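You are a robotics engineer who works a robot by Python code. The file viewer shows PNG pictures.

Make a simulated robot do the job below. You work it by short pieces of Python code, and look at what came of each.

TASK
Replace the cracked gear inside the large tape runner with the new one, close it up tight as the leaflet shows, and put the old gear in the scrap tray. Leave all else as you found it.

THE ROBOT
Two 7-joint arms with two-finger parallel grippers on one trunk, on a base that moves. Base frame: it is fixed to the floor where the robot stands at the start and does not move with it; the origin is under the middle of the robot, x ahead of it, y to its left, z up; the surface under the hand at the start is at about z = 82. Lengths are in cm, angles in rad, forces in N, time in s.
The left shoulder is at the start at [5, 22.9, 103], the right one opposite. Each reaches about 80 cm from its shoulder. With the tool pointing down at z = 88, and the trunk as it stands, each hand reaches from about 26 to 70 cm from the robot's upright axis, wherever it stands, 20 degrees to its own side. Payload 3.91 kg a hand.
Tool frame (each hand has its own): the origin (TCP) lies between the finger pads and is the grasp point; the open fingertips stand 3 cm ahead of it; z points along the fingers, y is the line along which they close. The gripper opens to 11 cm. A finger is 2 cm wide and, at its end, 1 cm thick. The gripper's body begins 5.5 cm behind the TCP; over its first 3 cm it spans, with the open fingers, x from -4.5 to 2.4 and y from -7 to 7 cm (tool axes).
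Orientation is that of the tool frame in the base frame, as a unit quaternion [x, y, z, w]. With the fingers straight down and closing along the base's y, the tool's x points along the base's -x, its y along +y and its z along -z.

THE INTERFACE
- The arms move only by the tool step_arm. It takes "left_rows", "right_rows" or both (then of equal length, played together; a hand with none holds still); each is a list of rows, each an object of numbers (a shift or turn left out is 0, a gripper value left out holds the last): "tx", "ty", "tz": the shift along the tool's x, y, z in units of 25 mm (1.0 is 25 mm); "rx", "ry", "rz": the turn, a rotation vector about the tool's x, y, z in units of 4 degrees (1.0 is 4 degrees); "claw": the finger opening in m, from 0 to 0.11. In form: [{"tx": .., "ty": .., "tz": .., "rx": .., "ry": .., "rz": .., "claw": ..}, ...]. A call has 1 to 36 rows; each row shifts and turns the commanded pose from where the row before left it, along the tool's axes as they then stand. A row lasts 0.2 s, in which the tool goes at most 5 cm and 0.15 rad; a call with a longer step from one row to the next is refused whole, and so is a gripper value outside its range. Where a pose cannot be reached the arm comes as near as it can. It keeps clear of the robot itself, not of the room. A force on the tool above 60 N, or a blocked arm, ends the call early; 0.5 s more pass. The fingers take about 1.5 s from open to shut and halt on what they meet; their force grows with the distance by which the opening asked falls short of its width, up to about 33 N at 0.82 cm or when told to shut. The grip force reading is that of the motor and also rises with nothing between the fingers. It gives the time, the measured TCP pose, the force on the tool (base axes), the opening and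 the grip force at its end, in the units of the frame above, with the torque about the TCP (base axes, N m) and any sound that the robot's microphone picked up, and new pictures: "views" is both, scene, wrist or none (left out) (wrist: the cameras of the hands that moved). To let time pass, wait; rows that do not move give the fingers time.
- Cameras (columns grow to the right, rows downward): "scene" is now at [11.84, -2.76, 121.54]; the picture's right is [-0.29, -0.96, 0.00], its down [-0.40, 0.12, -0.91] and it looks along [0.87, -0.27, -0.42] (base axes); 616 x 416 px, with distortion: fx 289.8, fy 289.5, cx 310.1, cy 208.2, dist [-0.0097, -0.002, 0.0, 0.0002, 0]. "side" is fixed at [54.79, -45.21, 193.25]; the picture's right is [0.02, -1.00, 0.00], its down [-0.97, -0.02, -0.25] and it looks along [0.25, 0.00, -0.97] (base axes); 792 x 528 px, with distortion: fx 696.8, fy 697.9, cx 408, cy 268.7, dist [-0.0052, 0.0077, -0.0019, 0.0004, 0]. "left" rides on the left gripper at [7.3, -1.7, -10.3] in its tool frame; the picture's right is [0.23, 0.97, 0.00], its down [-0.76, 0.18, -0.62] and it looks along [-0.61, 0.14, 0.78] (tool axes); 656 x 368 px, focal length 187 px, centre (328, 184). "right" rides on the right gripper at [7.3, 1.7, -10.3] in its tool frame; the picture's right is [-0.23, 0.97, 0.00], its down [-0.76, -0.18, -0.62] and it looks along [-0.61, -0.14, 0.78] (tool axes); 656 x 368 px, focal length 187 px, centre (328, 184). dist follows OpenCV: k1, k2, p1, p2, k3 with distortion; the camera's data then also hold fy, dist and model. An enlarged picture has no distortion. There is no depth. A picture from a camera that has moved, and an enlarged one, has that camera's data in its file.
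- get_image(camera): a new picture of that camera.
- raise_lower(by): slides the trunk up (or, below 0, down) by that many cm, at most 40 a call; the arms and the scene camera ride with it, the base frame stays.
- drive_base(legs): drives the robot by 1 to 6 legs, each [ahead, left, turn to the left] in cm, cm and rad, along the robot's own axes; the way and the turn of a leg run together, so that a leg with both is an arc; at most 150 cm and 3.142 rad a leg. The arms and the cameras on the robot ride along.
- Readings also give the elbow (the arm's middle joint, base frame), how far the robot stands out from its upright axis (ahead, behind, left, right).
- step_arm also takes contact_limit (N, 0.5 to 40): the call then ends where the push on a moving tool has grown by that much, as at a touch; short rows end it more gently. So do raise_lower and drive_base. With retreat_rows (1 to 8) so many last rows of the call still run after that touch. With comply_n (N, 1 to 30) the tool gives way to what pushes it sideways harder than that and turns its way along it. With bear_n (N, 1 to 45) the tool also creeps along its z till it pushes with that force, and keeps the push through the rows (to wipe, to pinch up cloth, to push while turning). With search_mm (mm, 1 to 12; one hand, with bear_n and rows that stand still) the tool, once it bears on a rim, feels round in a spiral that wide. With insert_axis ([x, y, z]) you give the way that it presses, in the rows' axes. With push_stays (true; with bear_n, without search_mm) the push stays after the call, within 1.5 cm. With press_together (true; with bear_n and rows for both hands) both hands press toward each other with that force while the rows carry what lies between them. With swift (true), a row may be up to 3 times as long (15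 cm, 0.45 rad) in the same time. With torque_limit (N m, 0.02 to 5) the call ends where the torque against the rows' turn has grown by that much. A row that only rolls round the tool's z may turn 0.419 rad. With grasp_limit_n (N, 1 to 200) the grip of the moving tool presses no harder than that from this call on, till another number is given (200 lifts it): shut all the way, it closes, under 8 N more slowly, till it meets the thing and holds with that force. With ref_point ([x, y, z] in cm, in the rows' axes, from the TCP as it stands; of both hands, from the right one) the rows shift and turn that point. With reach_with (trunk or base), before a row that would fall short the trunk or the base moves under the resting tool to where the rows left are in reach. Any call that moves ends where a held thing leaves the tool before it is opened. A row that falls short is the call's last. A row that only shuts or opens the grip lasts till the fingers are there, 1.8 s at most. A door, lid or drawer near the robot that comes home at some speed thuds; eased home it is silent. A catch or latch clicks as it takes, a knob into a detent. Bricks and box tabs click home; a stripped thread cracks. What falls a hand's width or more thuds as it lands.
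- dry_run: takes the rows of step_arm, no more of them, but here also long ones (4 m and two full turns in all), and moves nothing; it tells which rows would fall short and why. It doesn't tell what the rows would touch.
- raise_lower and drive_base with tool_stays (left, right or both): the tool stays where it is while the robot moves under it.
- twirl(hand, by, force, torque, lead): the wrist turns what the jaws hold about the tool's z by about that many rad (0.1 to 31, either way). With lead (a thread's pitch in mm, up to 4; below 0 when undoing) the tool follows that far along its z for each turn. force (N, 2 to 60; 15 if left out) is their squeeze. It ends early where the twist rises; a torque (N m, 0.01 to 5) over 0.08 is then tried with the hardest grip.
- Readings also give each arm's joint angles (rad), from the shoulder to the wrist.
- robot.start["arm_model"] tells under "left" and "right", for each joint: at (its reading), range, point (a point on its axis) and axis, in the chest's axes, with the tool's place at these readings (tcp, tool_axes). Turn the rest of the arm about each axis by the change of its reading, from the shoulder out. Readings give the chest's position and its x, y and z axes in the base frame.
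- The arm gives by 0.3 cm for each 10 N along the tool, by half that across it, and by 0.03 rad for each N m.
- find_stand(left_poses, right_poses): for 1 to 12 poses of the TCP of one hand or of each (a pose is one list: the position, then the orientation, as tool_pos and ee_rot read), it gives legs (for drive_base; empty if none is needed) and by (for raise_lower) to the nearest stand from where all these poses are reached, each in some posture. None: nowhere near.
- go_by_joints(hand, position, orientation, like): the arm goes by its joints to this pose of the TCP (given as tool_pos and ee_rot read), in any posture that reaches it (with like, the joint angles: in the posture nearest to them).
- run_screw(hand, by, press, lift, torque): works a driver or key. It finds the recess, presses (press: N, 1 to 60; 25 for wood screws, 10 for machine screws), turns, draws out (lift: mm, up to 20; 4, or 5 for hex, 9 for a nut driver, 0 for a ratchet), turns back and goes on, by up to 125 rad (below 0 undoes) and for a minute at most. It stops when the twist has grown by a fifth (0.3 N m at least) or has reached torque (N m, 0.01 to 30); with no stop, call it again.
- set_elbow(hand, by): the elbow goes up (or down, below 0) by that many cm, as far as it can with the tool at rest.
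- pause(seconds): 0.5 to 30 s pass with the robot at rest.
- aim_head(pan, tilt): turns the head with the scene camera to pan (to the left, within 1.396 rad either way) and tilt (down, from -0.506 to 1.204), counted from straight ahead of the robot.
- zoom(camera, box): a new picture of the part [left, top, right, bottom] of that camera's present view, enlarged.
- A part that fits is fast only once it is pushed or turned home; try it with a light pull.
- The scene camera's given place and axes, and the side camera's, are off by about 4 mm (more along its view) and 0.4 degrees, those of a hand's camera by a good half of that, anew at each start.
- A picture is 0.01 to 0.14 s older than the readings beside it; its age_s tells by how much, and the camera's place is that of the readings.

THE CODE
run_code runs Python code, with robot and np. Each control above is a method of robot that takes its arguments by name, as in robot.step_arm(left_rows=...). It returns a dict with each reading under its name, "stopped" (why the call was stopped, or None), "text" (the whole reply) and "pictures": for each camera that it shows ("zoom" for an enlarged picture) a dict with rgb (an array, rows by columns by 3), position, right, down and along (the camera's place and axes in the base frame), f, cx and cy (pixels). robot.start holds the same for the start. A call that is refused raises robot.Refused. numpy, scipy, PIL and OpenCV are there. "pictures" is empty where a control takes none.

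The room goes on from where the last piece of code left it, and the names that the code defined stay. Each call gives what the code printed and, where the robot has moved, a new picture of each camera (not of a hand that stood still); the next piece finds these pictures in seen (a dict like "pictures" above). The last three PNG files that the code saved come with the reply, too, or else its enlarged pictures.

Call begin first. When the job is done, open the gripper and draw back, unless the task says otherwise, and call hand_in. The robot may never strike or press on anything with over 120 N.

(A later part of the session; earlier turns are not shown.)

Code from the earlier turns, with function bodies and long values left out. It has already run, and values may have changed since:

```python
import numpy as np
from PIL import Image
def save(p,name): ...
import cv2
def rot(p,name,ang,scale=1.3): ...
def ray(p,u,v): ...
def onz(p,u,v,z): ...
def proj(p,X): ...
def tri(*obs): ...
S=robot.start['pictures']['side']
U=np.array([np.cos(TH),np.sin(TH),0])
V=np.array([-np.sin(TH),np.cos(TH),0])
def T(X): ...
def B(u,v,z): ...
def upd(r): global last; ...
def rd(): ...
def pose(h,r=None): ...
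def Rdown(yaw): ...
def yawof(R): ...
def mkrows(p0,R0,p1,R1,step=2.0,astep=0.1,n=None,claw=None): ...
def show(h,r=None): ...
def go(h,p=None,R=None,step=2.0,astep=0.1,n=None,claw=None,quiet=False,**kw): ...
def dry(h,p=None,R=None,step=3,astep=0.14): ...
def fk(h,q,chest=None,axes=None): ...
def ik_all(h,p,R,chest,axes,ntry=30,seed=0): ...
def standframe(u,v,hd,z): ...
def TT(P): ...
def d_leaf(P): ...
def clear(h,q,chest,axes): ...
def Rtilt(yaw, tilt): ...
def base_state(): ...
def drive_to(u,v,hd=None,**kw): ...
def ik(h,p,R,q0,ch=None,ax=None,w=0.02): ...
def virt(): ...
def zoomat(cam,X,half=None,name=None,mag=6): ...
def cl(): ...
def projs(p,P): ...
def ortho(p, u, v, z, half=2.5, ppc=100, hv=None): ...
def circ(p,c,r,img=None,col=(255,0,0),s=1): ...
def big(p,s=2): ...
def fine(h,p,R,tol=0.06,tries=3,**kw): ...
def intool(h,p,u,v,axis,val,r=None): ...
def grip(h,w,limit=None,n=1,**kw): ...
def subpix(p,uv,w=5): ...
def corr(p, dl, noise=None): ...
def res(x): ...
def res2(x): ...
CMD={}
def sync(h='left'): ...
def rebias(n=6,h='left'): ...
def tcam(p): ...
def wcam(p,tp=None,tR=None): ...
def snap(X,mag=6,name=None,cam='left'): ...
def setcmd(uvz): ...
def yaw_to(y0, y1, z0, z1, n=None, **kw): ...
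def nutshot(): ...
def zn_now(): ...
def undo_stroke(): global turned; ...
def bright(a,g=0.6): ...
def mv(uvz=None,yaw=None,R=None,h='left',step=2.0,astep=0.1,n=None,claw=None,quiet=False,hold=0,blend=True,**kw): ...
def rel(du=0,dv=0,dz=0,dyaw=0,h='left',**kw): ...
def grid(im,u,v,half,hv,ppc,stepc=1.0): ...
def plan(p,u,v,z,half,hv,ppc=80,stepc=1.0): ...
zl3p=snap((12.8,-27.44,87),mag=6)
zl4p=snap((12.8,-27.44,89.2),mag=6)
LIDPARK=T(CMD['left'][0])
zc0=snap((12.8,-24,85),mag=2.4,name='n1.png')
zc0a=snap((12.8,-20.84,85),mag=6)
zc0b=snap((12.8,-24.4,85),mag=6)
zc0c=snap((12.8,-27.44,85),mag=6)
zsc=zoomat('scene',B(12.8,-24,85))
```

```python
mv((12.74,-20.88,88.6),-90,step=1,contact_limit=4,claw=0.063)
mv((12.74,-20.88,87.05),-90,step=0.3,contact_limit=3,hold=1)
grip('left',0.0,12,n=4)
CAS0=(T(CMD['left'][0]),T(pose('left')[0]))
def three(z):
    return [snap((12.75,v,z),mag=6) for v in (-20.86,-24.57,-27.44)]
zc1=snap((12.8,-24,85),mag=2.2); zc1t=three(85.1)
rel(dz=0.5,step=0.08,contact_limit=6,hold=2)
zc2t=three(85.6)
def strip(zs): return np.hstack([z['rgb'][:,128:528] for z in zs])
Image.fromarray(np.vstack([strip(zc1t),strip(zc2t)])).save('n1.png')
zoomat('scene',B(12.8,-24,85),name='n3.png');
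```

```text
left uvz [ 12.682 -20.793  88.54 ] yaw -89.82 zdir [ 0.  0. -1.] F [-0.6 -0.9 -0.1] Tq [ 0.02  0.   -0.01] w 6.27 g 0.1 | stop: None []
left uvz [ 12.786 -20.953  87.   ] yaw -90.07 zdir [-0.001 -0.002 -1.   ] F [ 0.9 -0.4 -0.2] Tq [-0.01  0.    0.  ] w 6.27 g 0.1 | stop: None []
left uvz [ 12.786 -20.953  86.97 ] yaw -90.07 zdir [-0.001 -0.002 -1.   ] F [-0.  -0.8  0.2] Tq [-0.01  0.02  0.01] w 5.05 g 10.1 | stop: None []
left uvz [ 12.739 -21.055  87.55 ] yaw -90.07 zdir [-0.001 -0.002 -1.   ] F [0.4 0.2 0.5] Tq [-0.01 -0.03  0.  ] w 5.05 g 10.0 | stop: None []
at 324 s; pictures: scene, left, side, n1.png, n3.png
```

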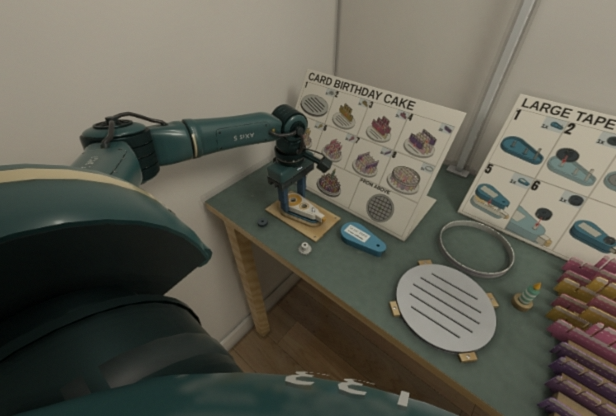

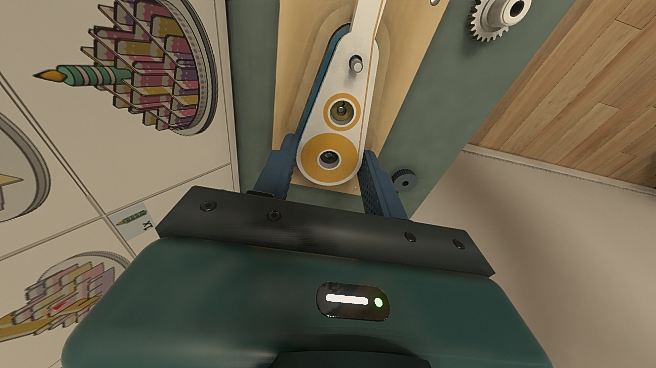

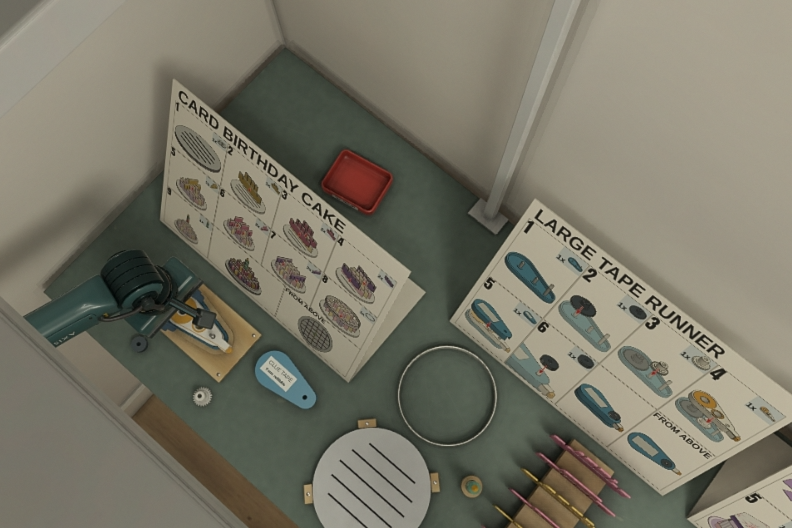

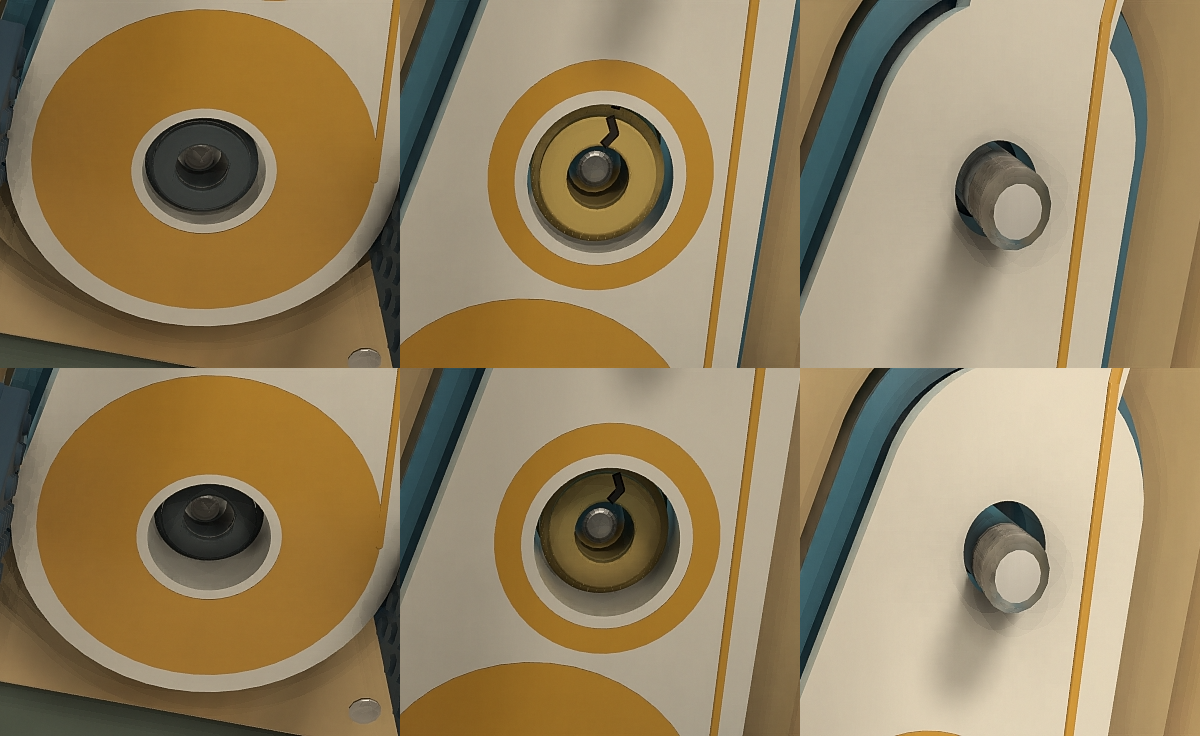

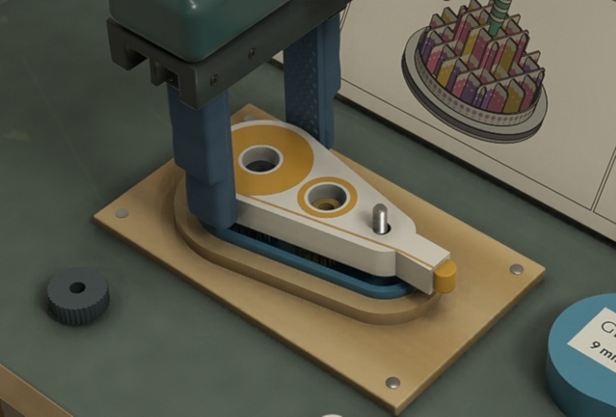

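```python
rel(dv=0.05,dz=1.0,step=0.12,contact_limit=4,hold=1)
zc3t=three(86.6)
rel(dz=1.0,step=0.12,contact_limit=4,hold=1)
zc4t=three(87.6)
rel(dz=1.0,step=0.15,contact_limit=4,hold=1)
zc5t=three(88.6)
Image.fromarray(np.vstack([strip(zc3t),strip(zc4t),strip(zc5t)])).save('n1.png')
zoomat('scene',B(12.8,-24,86),name='n3.png');
```

```text
left uvz [ 12.715 -20.946  88.44 ] yaw -90.07 zdir [ 0.002 -0.001 -1.   ] F [-0.4 -0.7 -0.8] Tq [ 0.01  0.01 -0.03] w 5.05 g 10.2 | stop: None []
left uvz [ 12.798 -20.969  89.62 ] yaw -90.07 zdir [ 0.002 -0.001 -1.   ] F [-0.4  0.2  0.1] Tq [0.05 0.   0.01] w 5.05 g 9.4 | stop: None []
left uvz [ 12.776 -20.91   90.56 ] yaw -89.92 zdir [ 0.001  0.002 -1.   ] F [ 0.5 -0.4 -1. ] Tq [ 0.02 -0.02 -0.05] w 5.05 g 9.8 | stop: None []
at 330 s; pictures: scene, left, side, n1.png, n3.png
```

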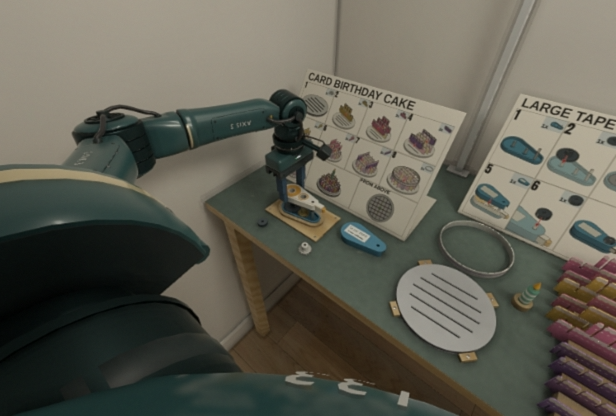

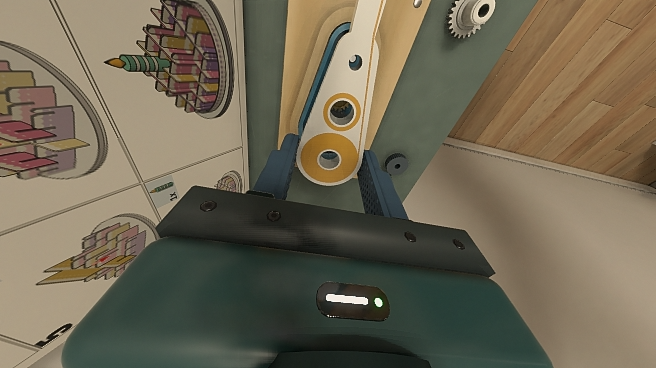

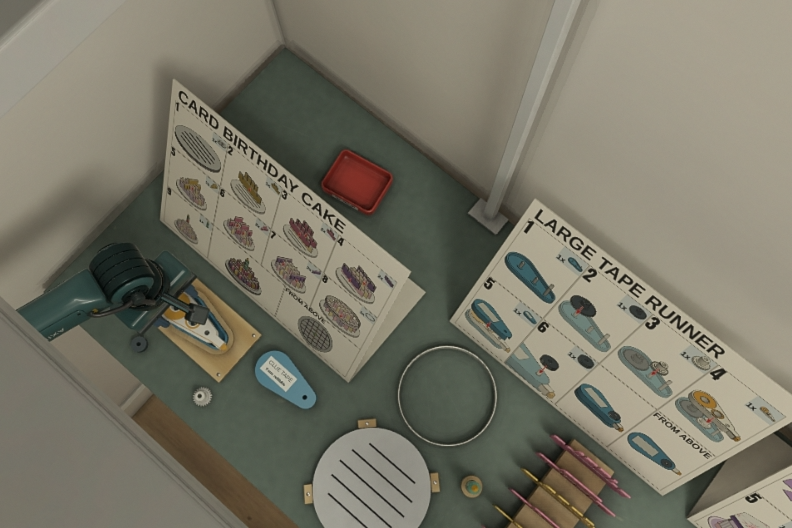

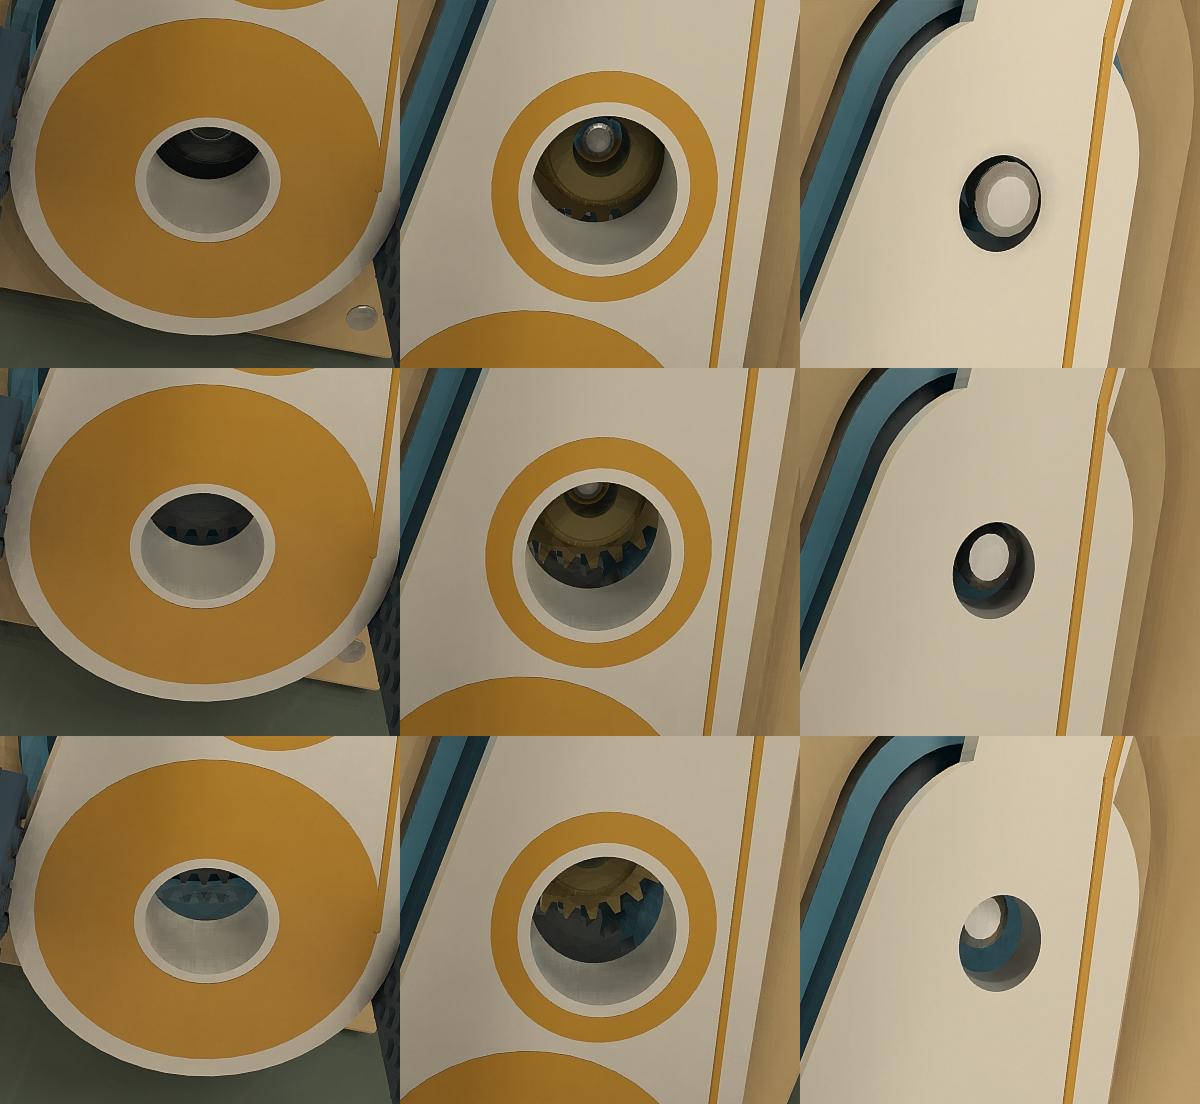

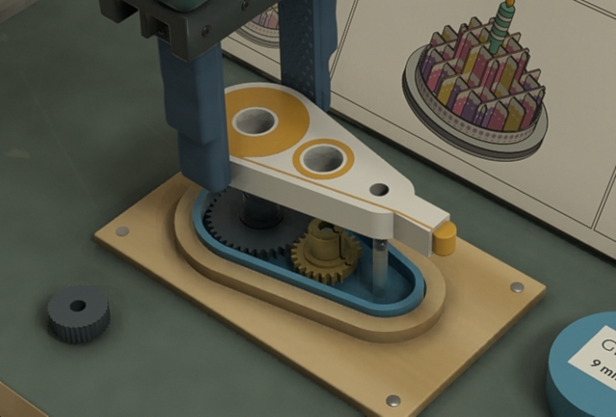

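```python
rel(dz=1.8,quiet=True)
mv((6.2,-38.8,92.3),-90,quiet=True)
mv((6.2,-38.8,86.4),-90,step=1.5,contact_limit=4)
mv((6.2,-38.8,84.8),-90,step=0.08,contact_limit=2.5)
CASPARK=T(CMD['left'][0]); print(CASPARK)
zcp0=snap((6.2,-42,83.4),mag=2.2)
grip('left',0.061)
rel(dz=6.5,step=1,quiet=True)
mv((12.8,-22,92),-90,quiet=True)
mv((12.8,-19.5,91),-90,hold=1)
zb0=snap((12.8,-24,84),mag=2.6,name='n1.png')
zb0b=snap((12.8,-23.8,84),mag=6,name='n2.png')
zoomat('scene',B(12.8,-24,84),name='n3.png');
```

```text
left uvz [  6.151 -38.82   86.33 ] yaw -89.92 zdir [ 0.  0. -1.] F [ 0.2  0.2 -0.5] Tq [-0.   -0.03  0.02] w 5.05 g 9.5 | stop: None []
left uvz [  6.216 -38.884  85.35 ] yaw -89.92 zdir [ 0.  0. -1.] F [0.  0.8 0.1] Tq [0.   0.01 0.01] w 5.05 g 10.3 | stop: stopped in row 17 (left hand): the force on the tool changed by as much as was asked; the commanded pose now lies on the row's line, as far along as the tool got []
[  6.202 -38.831  85.35 ]
left uvz [  6.223 -38.878  85.35 ] yaw -89.92 zdir [ 0.  0. -1.] F [ 0.2 -0.2 -1.1] Tq [ 0.01 -0.    0.03] w 6.06 g 0.1 | stop: None []
left uvz [ 12.927 -19.539  90.9  ] yaw -89.92 zdir [ 0.  0. -1.] F [ 0.  -0.2  0.3] Tq [-0.04 -0.01  0.  ] w 6.06 g 0.0 | stop: None []
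at 346 s; pictures: scene, left, side, n1.png, n2.png, n3.png
```

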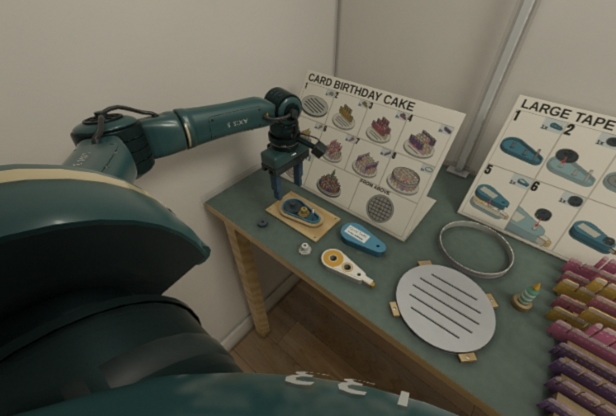

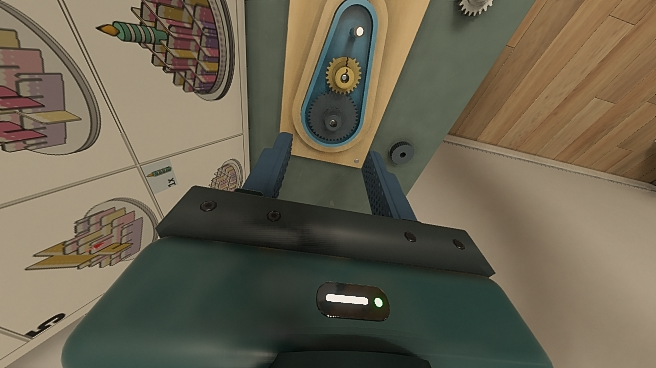

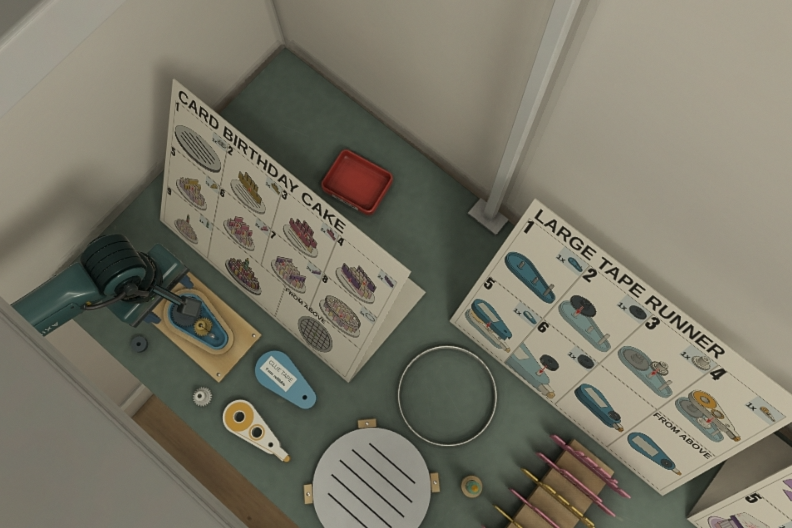

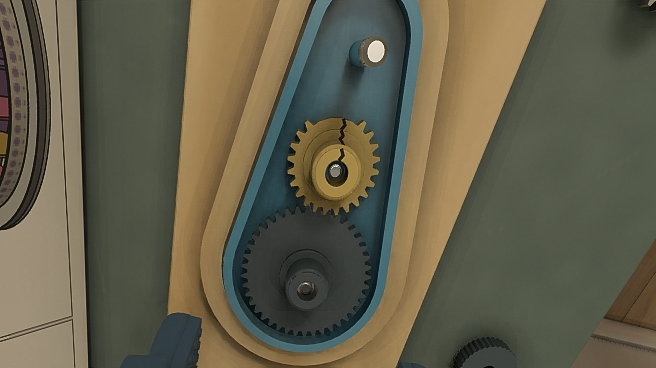

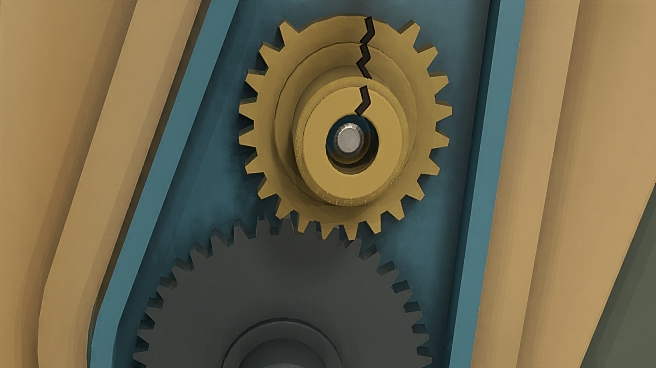

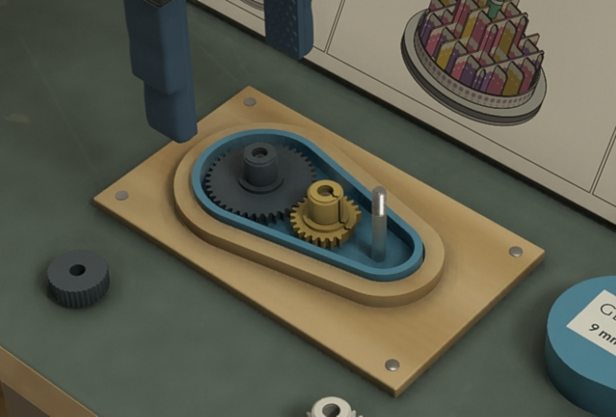

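```python
mv((12.77,-24.57,90.5),-90,claw=0.028,quiet=True); grip('left',0.028)
mv((12.77,-24.57,88.5),-90,step=0.6,contact_limit=3,hold=1)
zo0=snap((12.77,-24.57,84.5),mag=6)
mv((12.77,-24.57,87.0),-90,step=0.3,contact_limit=3,hold=1)
zo1=snap((12.77,-24.57,84.5),mag=6)
def tplan(p,x,y,zt,half=2.0,ppc=120,stepc=0.5):
    # plan view in tool axes at depth zt: up = tool +x, right = tool +y
    a=np.arange(-half,half,1/ppc)+.5/ppc
    yy,xx=np.meshgrid(y+a,x-a); P=np.c_[xx.ravel(),yy.ravel(),np.full(xx.size,zt)]
    m=projs(tcam(p),P).astype(np.float32).reshape(len(a),len(a),2)
    im=cv2.remap(p['rgb'],m[...,0],m[...,1],cv2.INTER_CUBIC); im=bright(im,0.7)
    for xa in np.arange(np.ceil((x-half)/stepc)*stepc,x+half,stepc):
        for ya in np.arange(np.ceil((y-half)/stepc)*stepc,y+half,stepc):
            cv2.drawMarker(im,(int(round((ya-y+half)*ppc-.5)),int(round((x+half-xa)*ppc-.5))),(255,0,0),0,13 if abs(xa-x)+abs(ya-y)<1e-6 else 5,1)
    return im
Image.fromarray(np.hstack([zo0['rgb'],zo1['rgb']])).save('n1.png')
Image.fromarray(np.hstack([tplan(zo0,0,0,88.5-84.95),tplan(zo1,0,0,87-84.95),tplan(zo1,0,0,87-83.5)])).save('n2.png')
```

```text
left uvz [ 12.586 -24.743  90.4  ] yaw -90.07 zdir [ 0.003  0.005 -1.   ] F [-0.5 -0.5  0.1] Tq [-0.03  0.   -0.01] w 3.06 g 0.1 | stop: None []
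left uvz [ 12.828 -24.612  88.43 ] yaw -90.07 zdir [ 0.001  0.006 -1.   ] F [-0.1  0.2  0.6] Tq [0.   0.01 0.  ] w 2.78 g 0.1 | stop: None []
left uvz [ 12.823 -24.654  86.98 ] yaw -90.07 zdir [ 0.002  0.004 -1.   ] F [0.4 0.2 0.3] Tq [0.   0.   0.03] w 2.78 g 0.1 | stop: None []
at 350 s; pictures: scene, left, side, n1.png, n2.png
```

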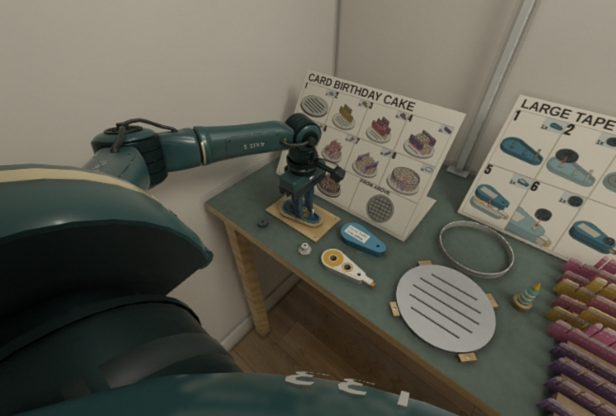

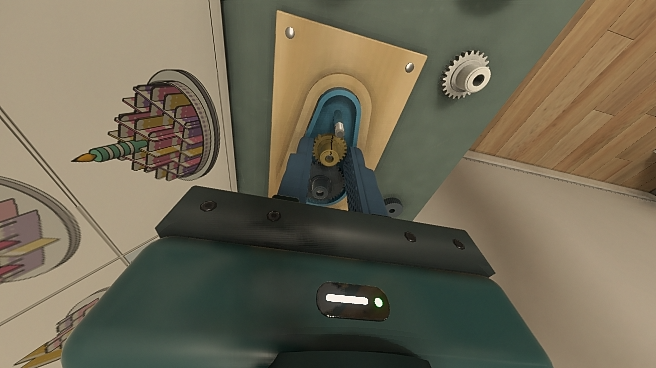

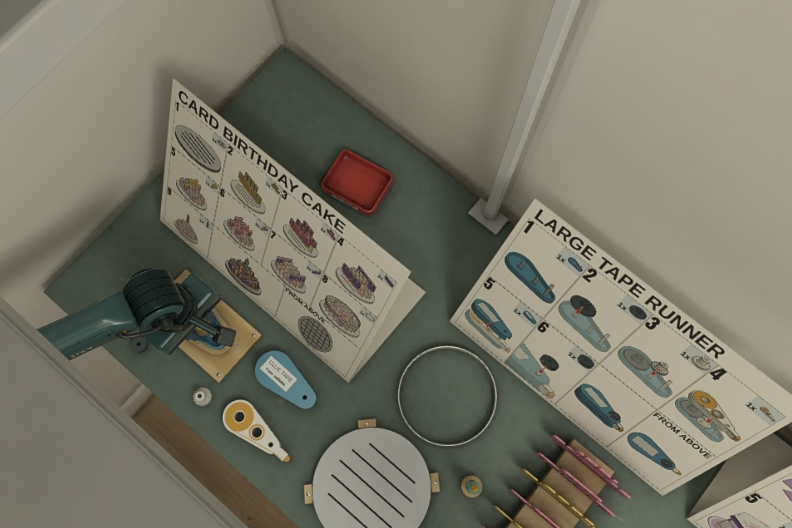

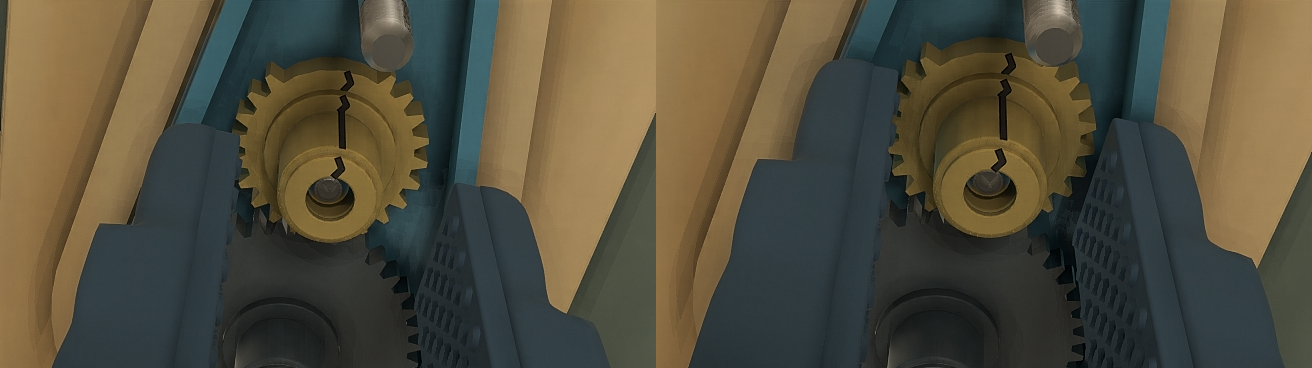

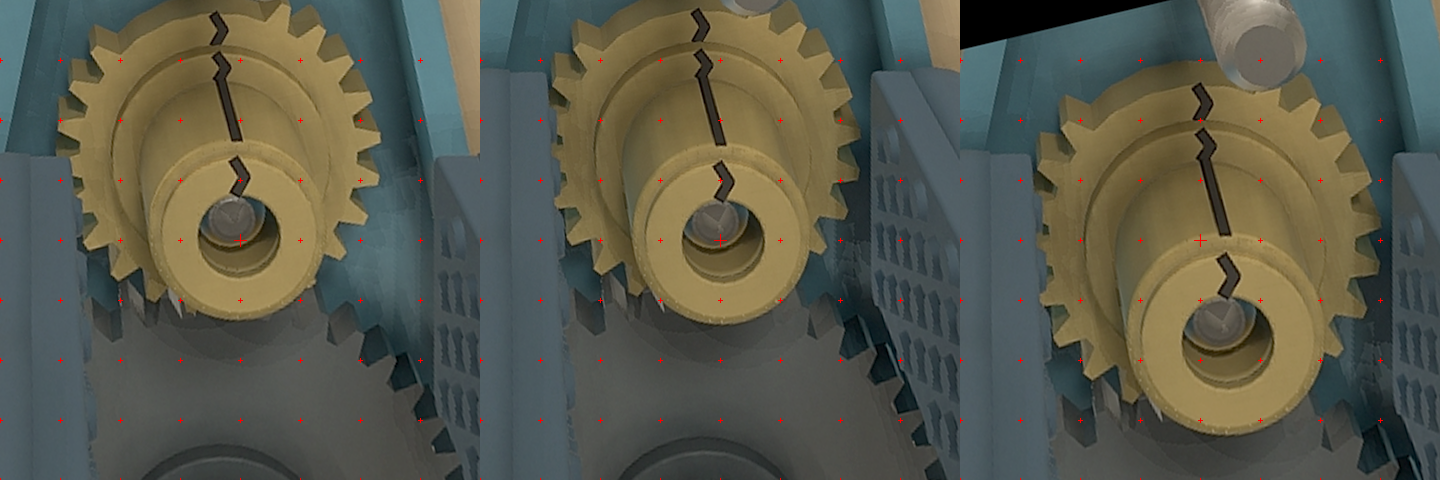

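```python
grip('left',0.0,12,n=4)
OLD0=(T(CMD['left'][0]),T(pose('left')[0]))
zo2=snap((12.77,-24.57,84.5),mag=6); zo2w=snap((12.77,-26,84),mag=2.5)
rel(dz=0.8,step=0.1,contact_limit=4,hold=1)
zo3=snap((12.77,-24.57,85),mag=6)
rel(dz=0.9,step=0.12,contact_limit=4,hold=1)
zo4=snap((12.77,-24.57,85.5),mag=6); zo4w=snap((12.77,-26,84),mag=2.5)
zs=zoomat('scene',B(12.8,-24,84))
Image.fromarray(np.vstack([np.hstack([zo2['rgb'],zo3['rgb']]),np.hstack([zo4['rgb'],cv2.resize(zs['rgb'],(656,368))])])).save('n1.png')
```

```text
left uvz [ 12.792 -24.473  86.94 ] yaw -90.07 zdir [ 0.002 -0.005 -1.   ] F [-1.1 -0.1 -0.1] Tq [-0.02  0.04 -0.02] w 1.45 g 10.0 | stop: None []
left uvz [ 12.822 -24.462  87.74 ] yaw -89.92 zdir [-0.002 -0.008 -1.   ] F [-0.  -0.1 -0.7] Tq [-0.   -0.03 -0.03] w 1.45 g 9.9 | stop: None []
left uvz [ 12.744 -24.461  88.56 ] yaw -89.92 zdir [-0.002 -0.008 -1.   ] F [ 0.3 -0.1 -0.4] Tq [-0.01  0.02 -0.01] w 1.45 g 9.7 | stop: None []
at 357 s; pictures: scene, left, side, n1.png
```

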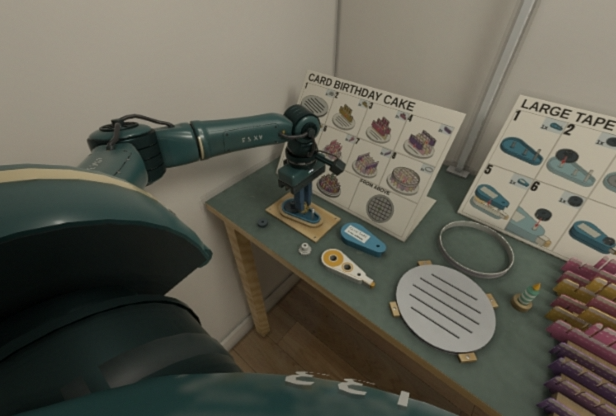

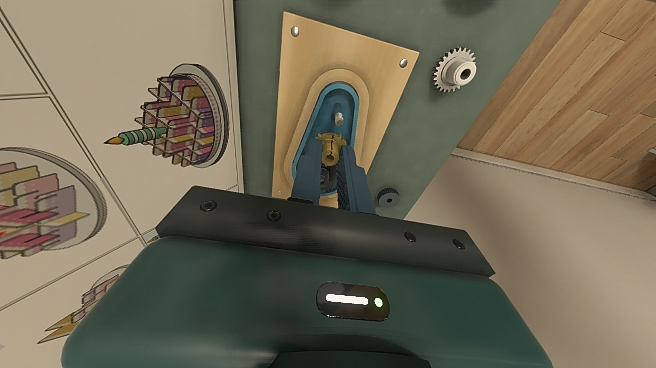

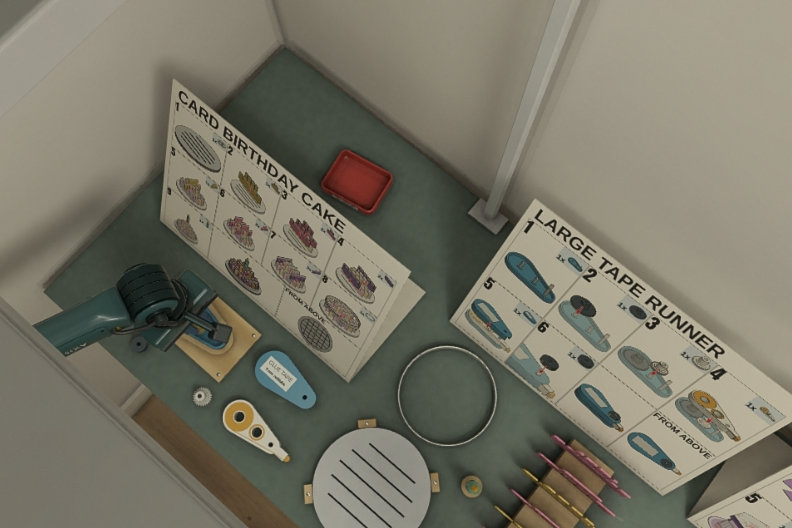

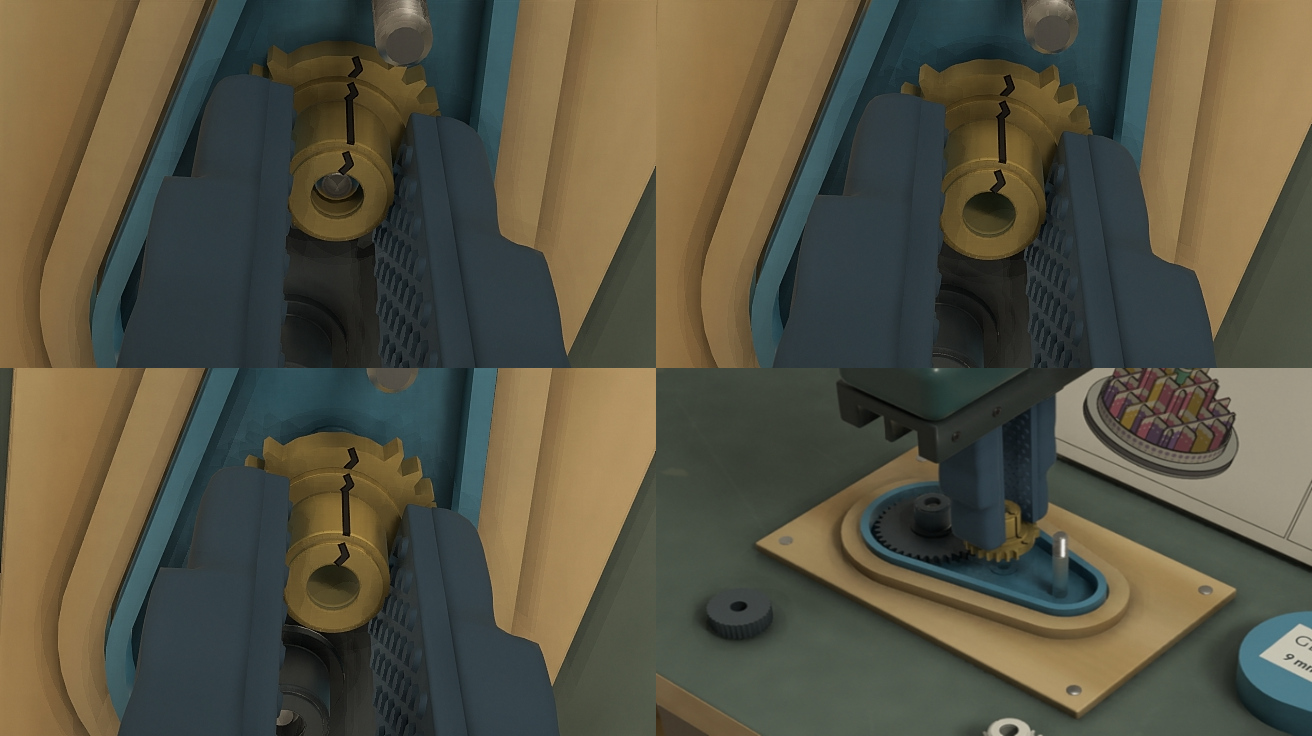

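```python
rel(dz=3.3,step=0.8,quiet=True)
mv((4.2,-25.2,92),-90,quiet=True)
mv((4.2,-25.2,87),-90,step=1.5,contact_limit=4,quiet=True)
mv((4.2,-25.2,85.4),-90,step=0.08,contact_limit=2.5)
OLDPARK=T(CMD['left'][0]); print(OLDPARK)
grip('left',0.03)
rel(dz=6,step=1,quiet=True)
pv=[]
for (u,v,z) in [(14.5,-17.5,91),(12.77,-21,91),(12.77,-24.57,90.5)]:
    mv((u,v,z),-90,hold=1,claw=0.05); pv.append(snap((12.8,-24.9,84.5),mag=3.2))
    if len(pv)==1: zgap=snap((12.8,-23.4,83.4),mag=6,name='n2.png')
Image.fromarray(np.hstack([big(p,2)[:,356:956] for p in pv])).save('n1.png')
zoomat('scene',B(12.8,-24,84),name='n3.png');
```

```text
left uvz [  4.092 -25.059  85.86 ] yaw -90.07 zdir [ 0.002 -0.005 -1.   ] F [-0.6 -0.   0. ] Tq [ 0.   -0.04 -0.01] w 1.45 g 9.7 | stop: stopped in row 16 (left hand): the force on the tool changed by as much as was asked; the commanded pose now lies on the row's line, as far along as the tool got []
[  4.165 -25.141  85.862]
left uvz [  4.086 -25.051  85.85 ] yaw -90.07 zdir [ 0.002 -0.005 -1.   ] F [ 0.3 -0.1 -0.7] Tq [ 0.   -0.04  0.02] w 3.06 g 0.1 | stop: None []
left uvz [ 14.564 -17.429  91.04 ] yaw -89.92 zdir [-0.001 -0.006 -1.   ] F [ 0.2 -0.7  0.4] Tq [ 0.03 -0.02  0.02] w 5.05 g 0.0 | stop: None []
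left uvz [ 12.808 -21.012  91.12 ] yaw -89.82 zdir [ 0.004 -0.002 -1.   ] F [ 0.6  0.4 -0.5] Tq [ 0.    0.04 -0.02] w 5.05 g 0.0 | stop: None []
left uvz [ 12.813 -24.689  90.58 ] yaw -89.82 zdir [ 0.    -0.004 -1.   ] F [0.1 0.8 0.3] Tq [ 0.02 -0.01 -0.01] w 5.05 g 0.1 | stop: None []
at 371 s; pictures: scene, left, side, n2.png, n1.png, n3.png
```

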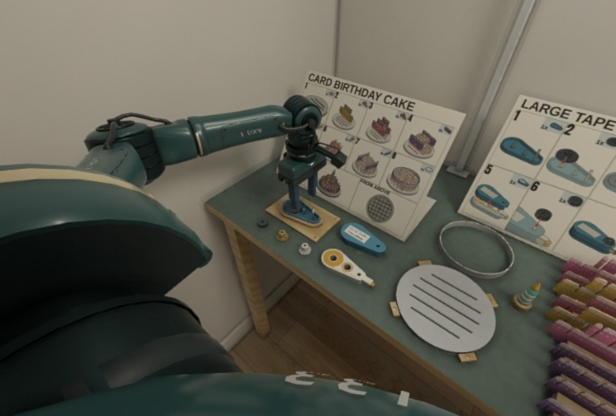

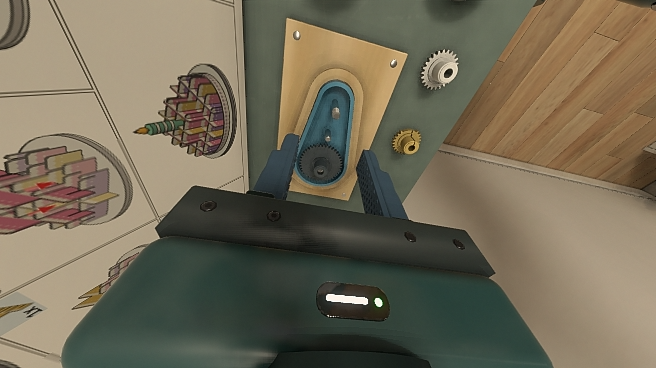

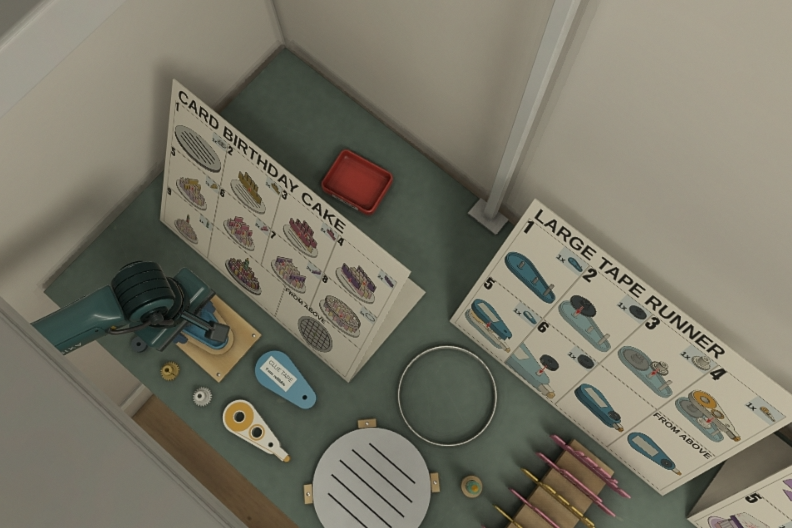

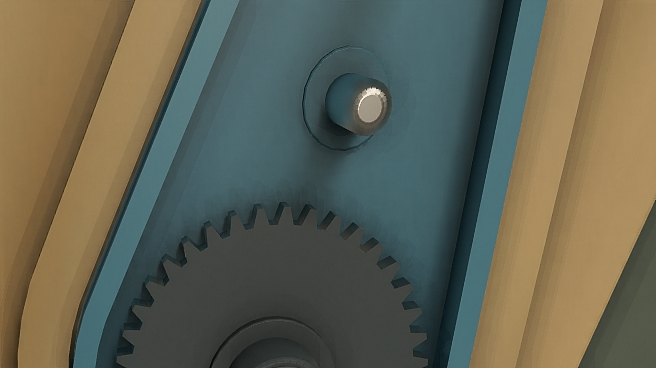

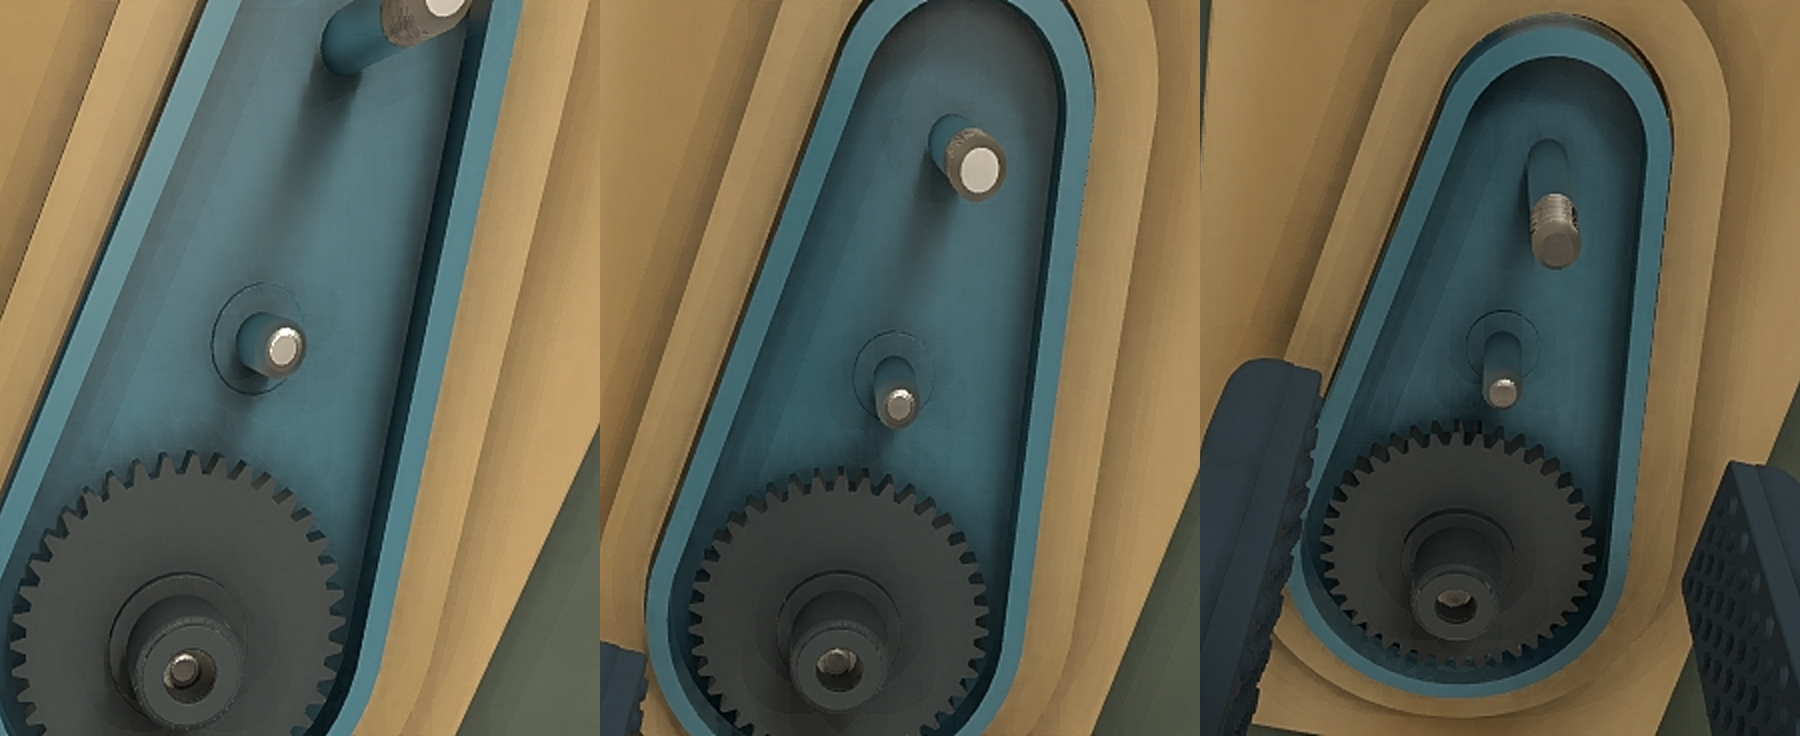

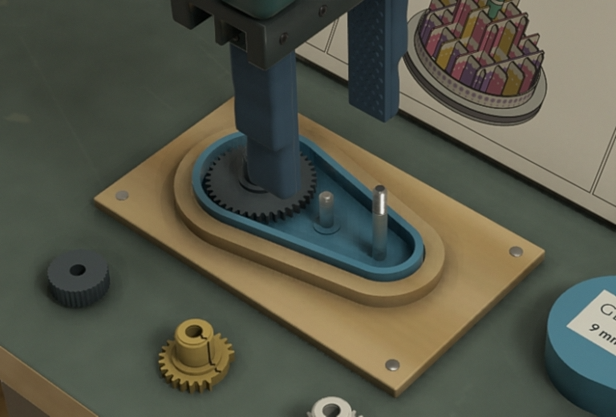

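```python
def unb(i,x,y): return ((x-600*i+356+.5)/2-.5,(y+.5)/2-.5)
W=[wcam(p) for p in pv]
for nm,pts in dict(pin=[(283,347),(898,407),(1503,390)],bigbore=[(189,674),(838,668),(1455,605)],post=[None,(980,170),(1557,249)]).items():
    X,e=tri(*[(W[i],*unb(i,*q)) for i,q in enumerate(pts) if q]); print(nm,T(X),e)
print('post',[T(onz(W[i],*unb(i,*q),86.72)) for i,q in [(1,(980,170)),(2,(1557,249))]])
print('pin',[T(onz(W[i],*unb(i,*q),84.45)) for i,q in enumerate([(283,347),(898,407),(1503,390)])])
def polar_phase(cam,c,z,rr,N,ang=None,tool=False):
    t=np.radians(np.arange(0,360,0.5) if ang is None else np.arange(ang[0],ang[1],0.25))
    prof=0
    for r_ in rr:
        if tool: P=np.c_[c[0]+r_*np.cos(t),c[1]+r_*np.sin(t),np.full(len(t),z)]
        else: P=B(c[0],c[1],z)+r_*(np.cos(t)[:,None]*U+np.sin(t)[:,None]*V)
        m=projs(cam,P).astype(np.float32)
        prof=prof+cv2.remap(cam['rgb'][...,0].astype(np.float32),m[:,0][None],m[:,1][None],cv2.INTER_LINEAR)[0]
    prof=prof-prof.mean(); c_=np.sum(prof*np.exp(1j*N*t))
    return np.degrees(np.angle(c_))/N,abs(c_)/len(t)/len(rr)
Image.fromarray(bright(np.vstack([plan(wcam(zgap),12.78,-23.5,83.6,1.6,3,ppc=160,stepc=.5),plan(wcam(zb0b),12.78,-23.5,83.6,1.6,3,ppc=160,stepc=.5)]))).save('n1.png')
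mv((4.4,-31.95,91),-90,quiet=True,claw=0.03)
mv((4.4,-31.95,88.2),-90,step=0.8,hold=1,contact_limit=3)
zw0=snap((4.4,-31.95,83.2),mag=6)
Image.fromarray(np.hstack([tplan(zw0,0,0,88.2-83.9),tplan(zw0,0,0,88.2-82.52)])).save('n2.png')
```

```text
pin [ 12.817 -24.528  84.608] [0.025, 0.044, 0.051]
bigbore [ 12.772 -20.914  85.052] [0.032, 0.066, 0.049]
post [ 12.862 -27.468  87.029] [0.044, 0.044]
post [array([ 12.781, -27.449,  86.72 ]), array([ 12.87 , -27.372,  86.72 ])]
pin [array([ 12.768, -24.507,  84.45 ]), array([ 12.767, -24.521,  84.45 ]), array([ 12.852, -24.449,  84.45 ])]
left uvz [  4.416 -31.784  88.34 ] yaw -89.92 zdir [-0.001  0.003 -1.   ] F [ 0.4  0.6 -0.1] Tq [-0.    0.05  0.03] w 2.99 g 0.1 | stop: None []
at 375 s; pictures: scene, left, side, n1.png, n2.png
```

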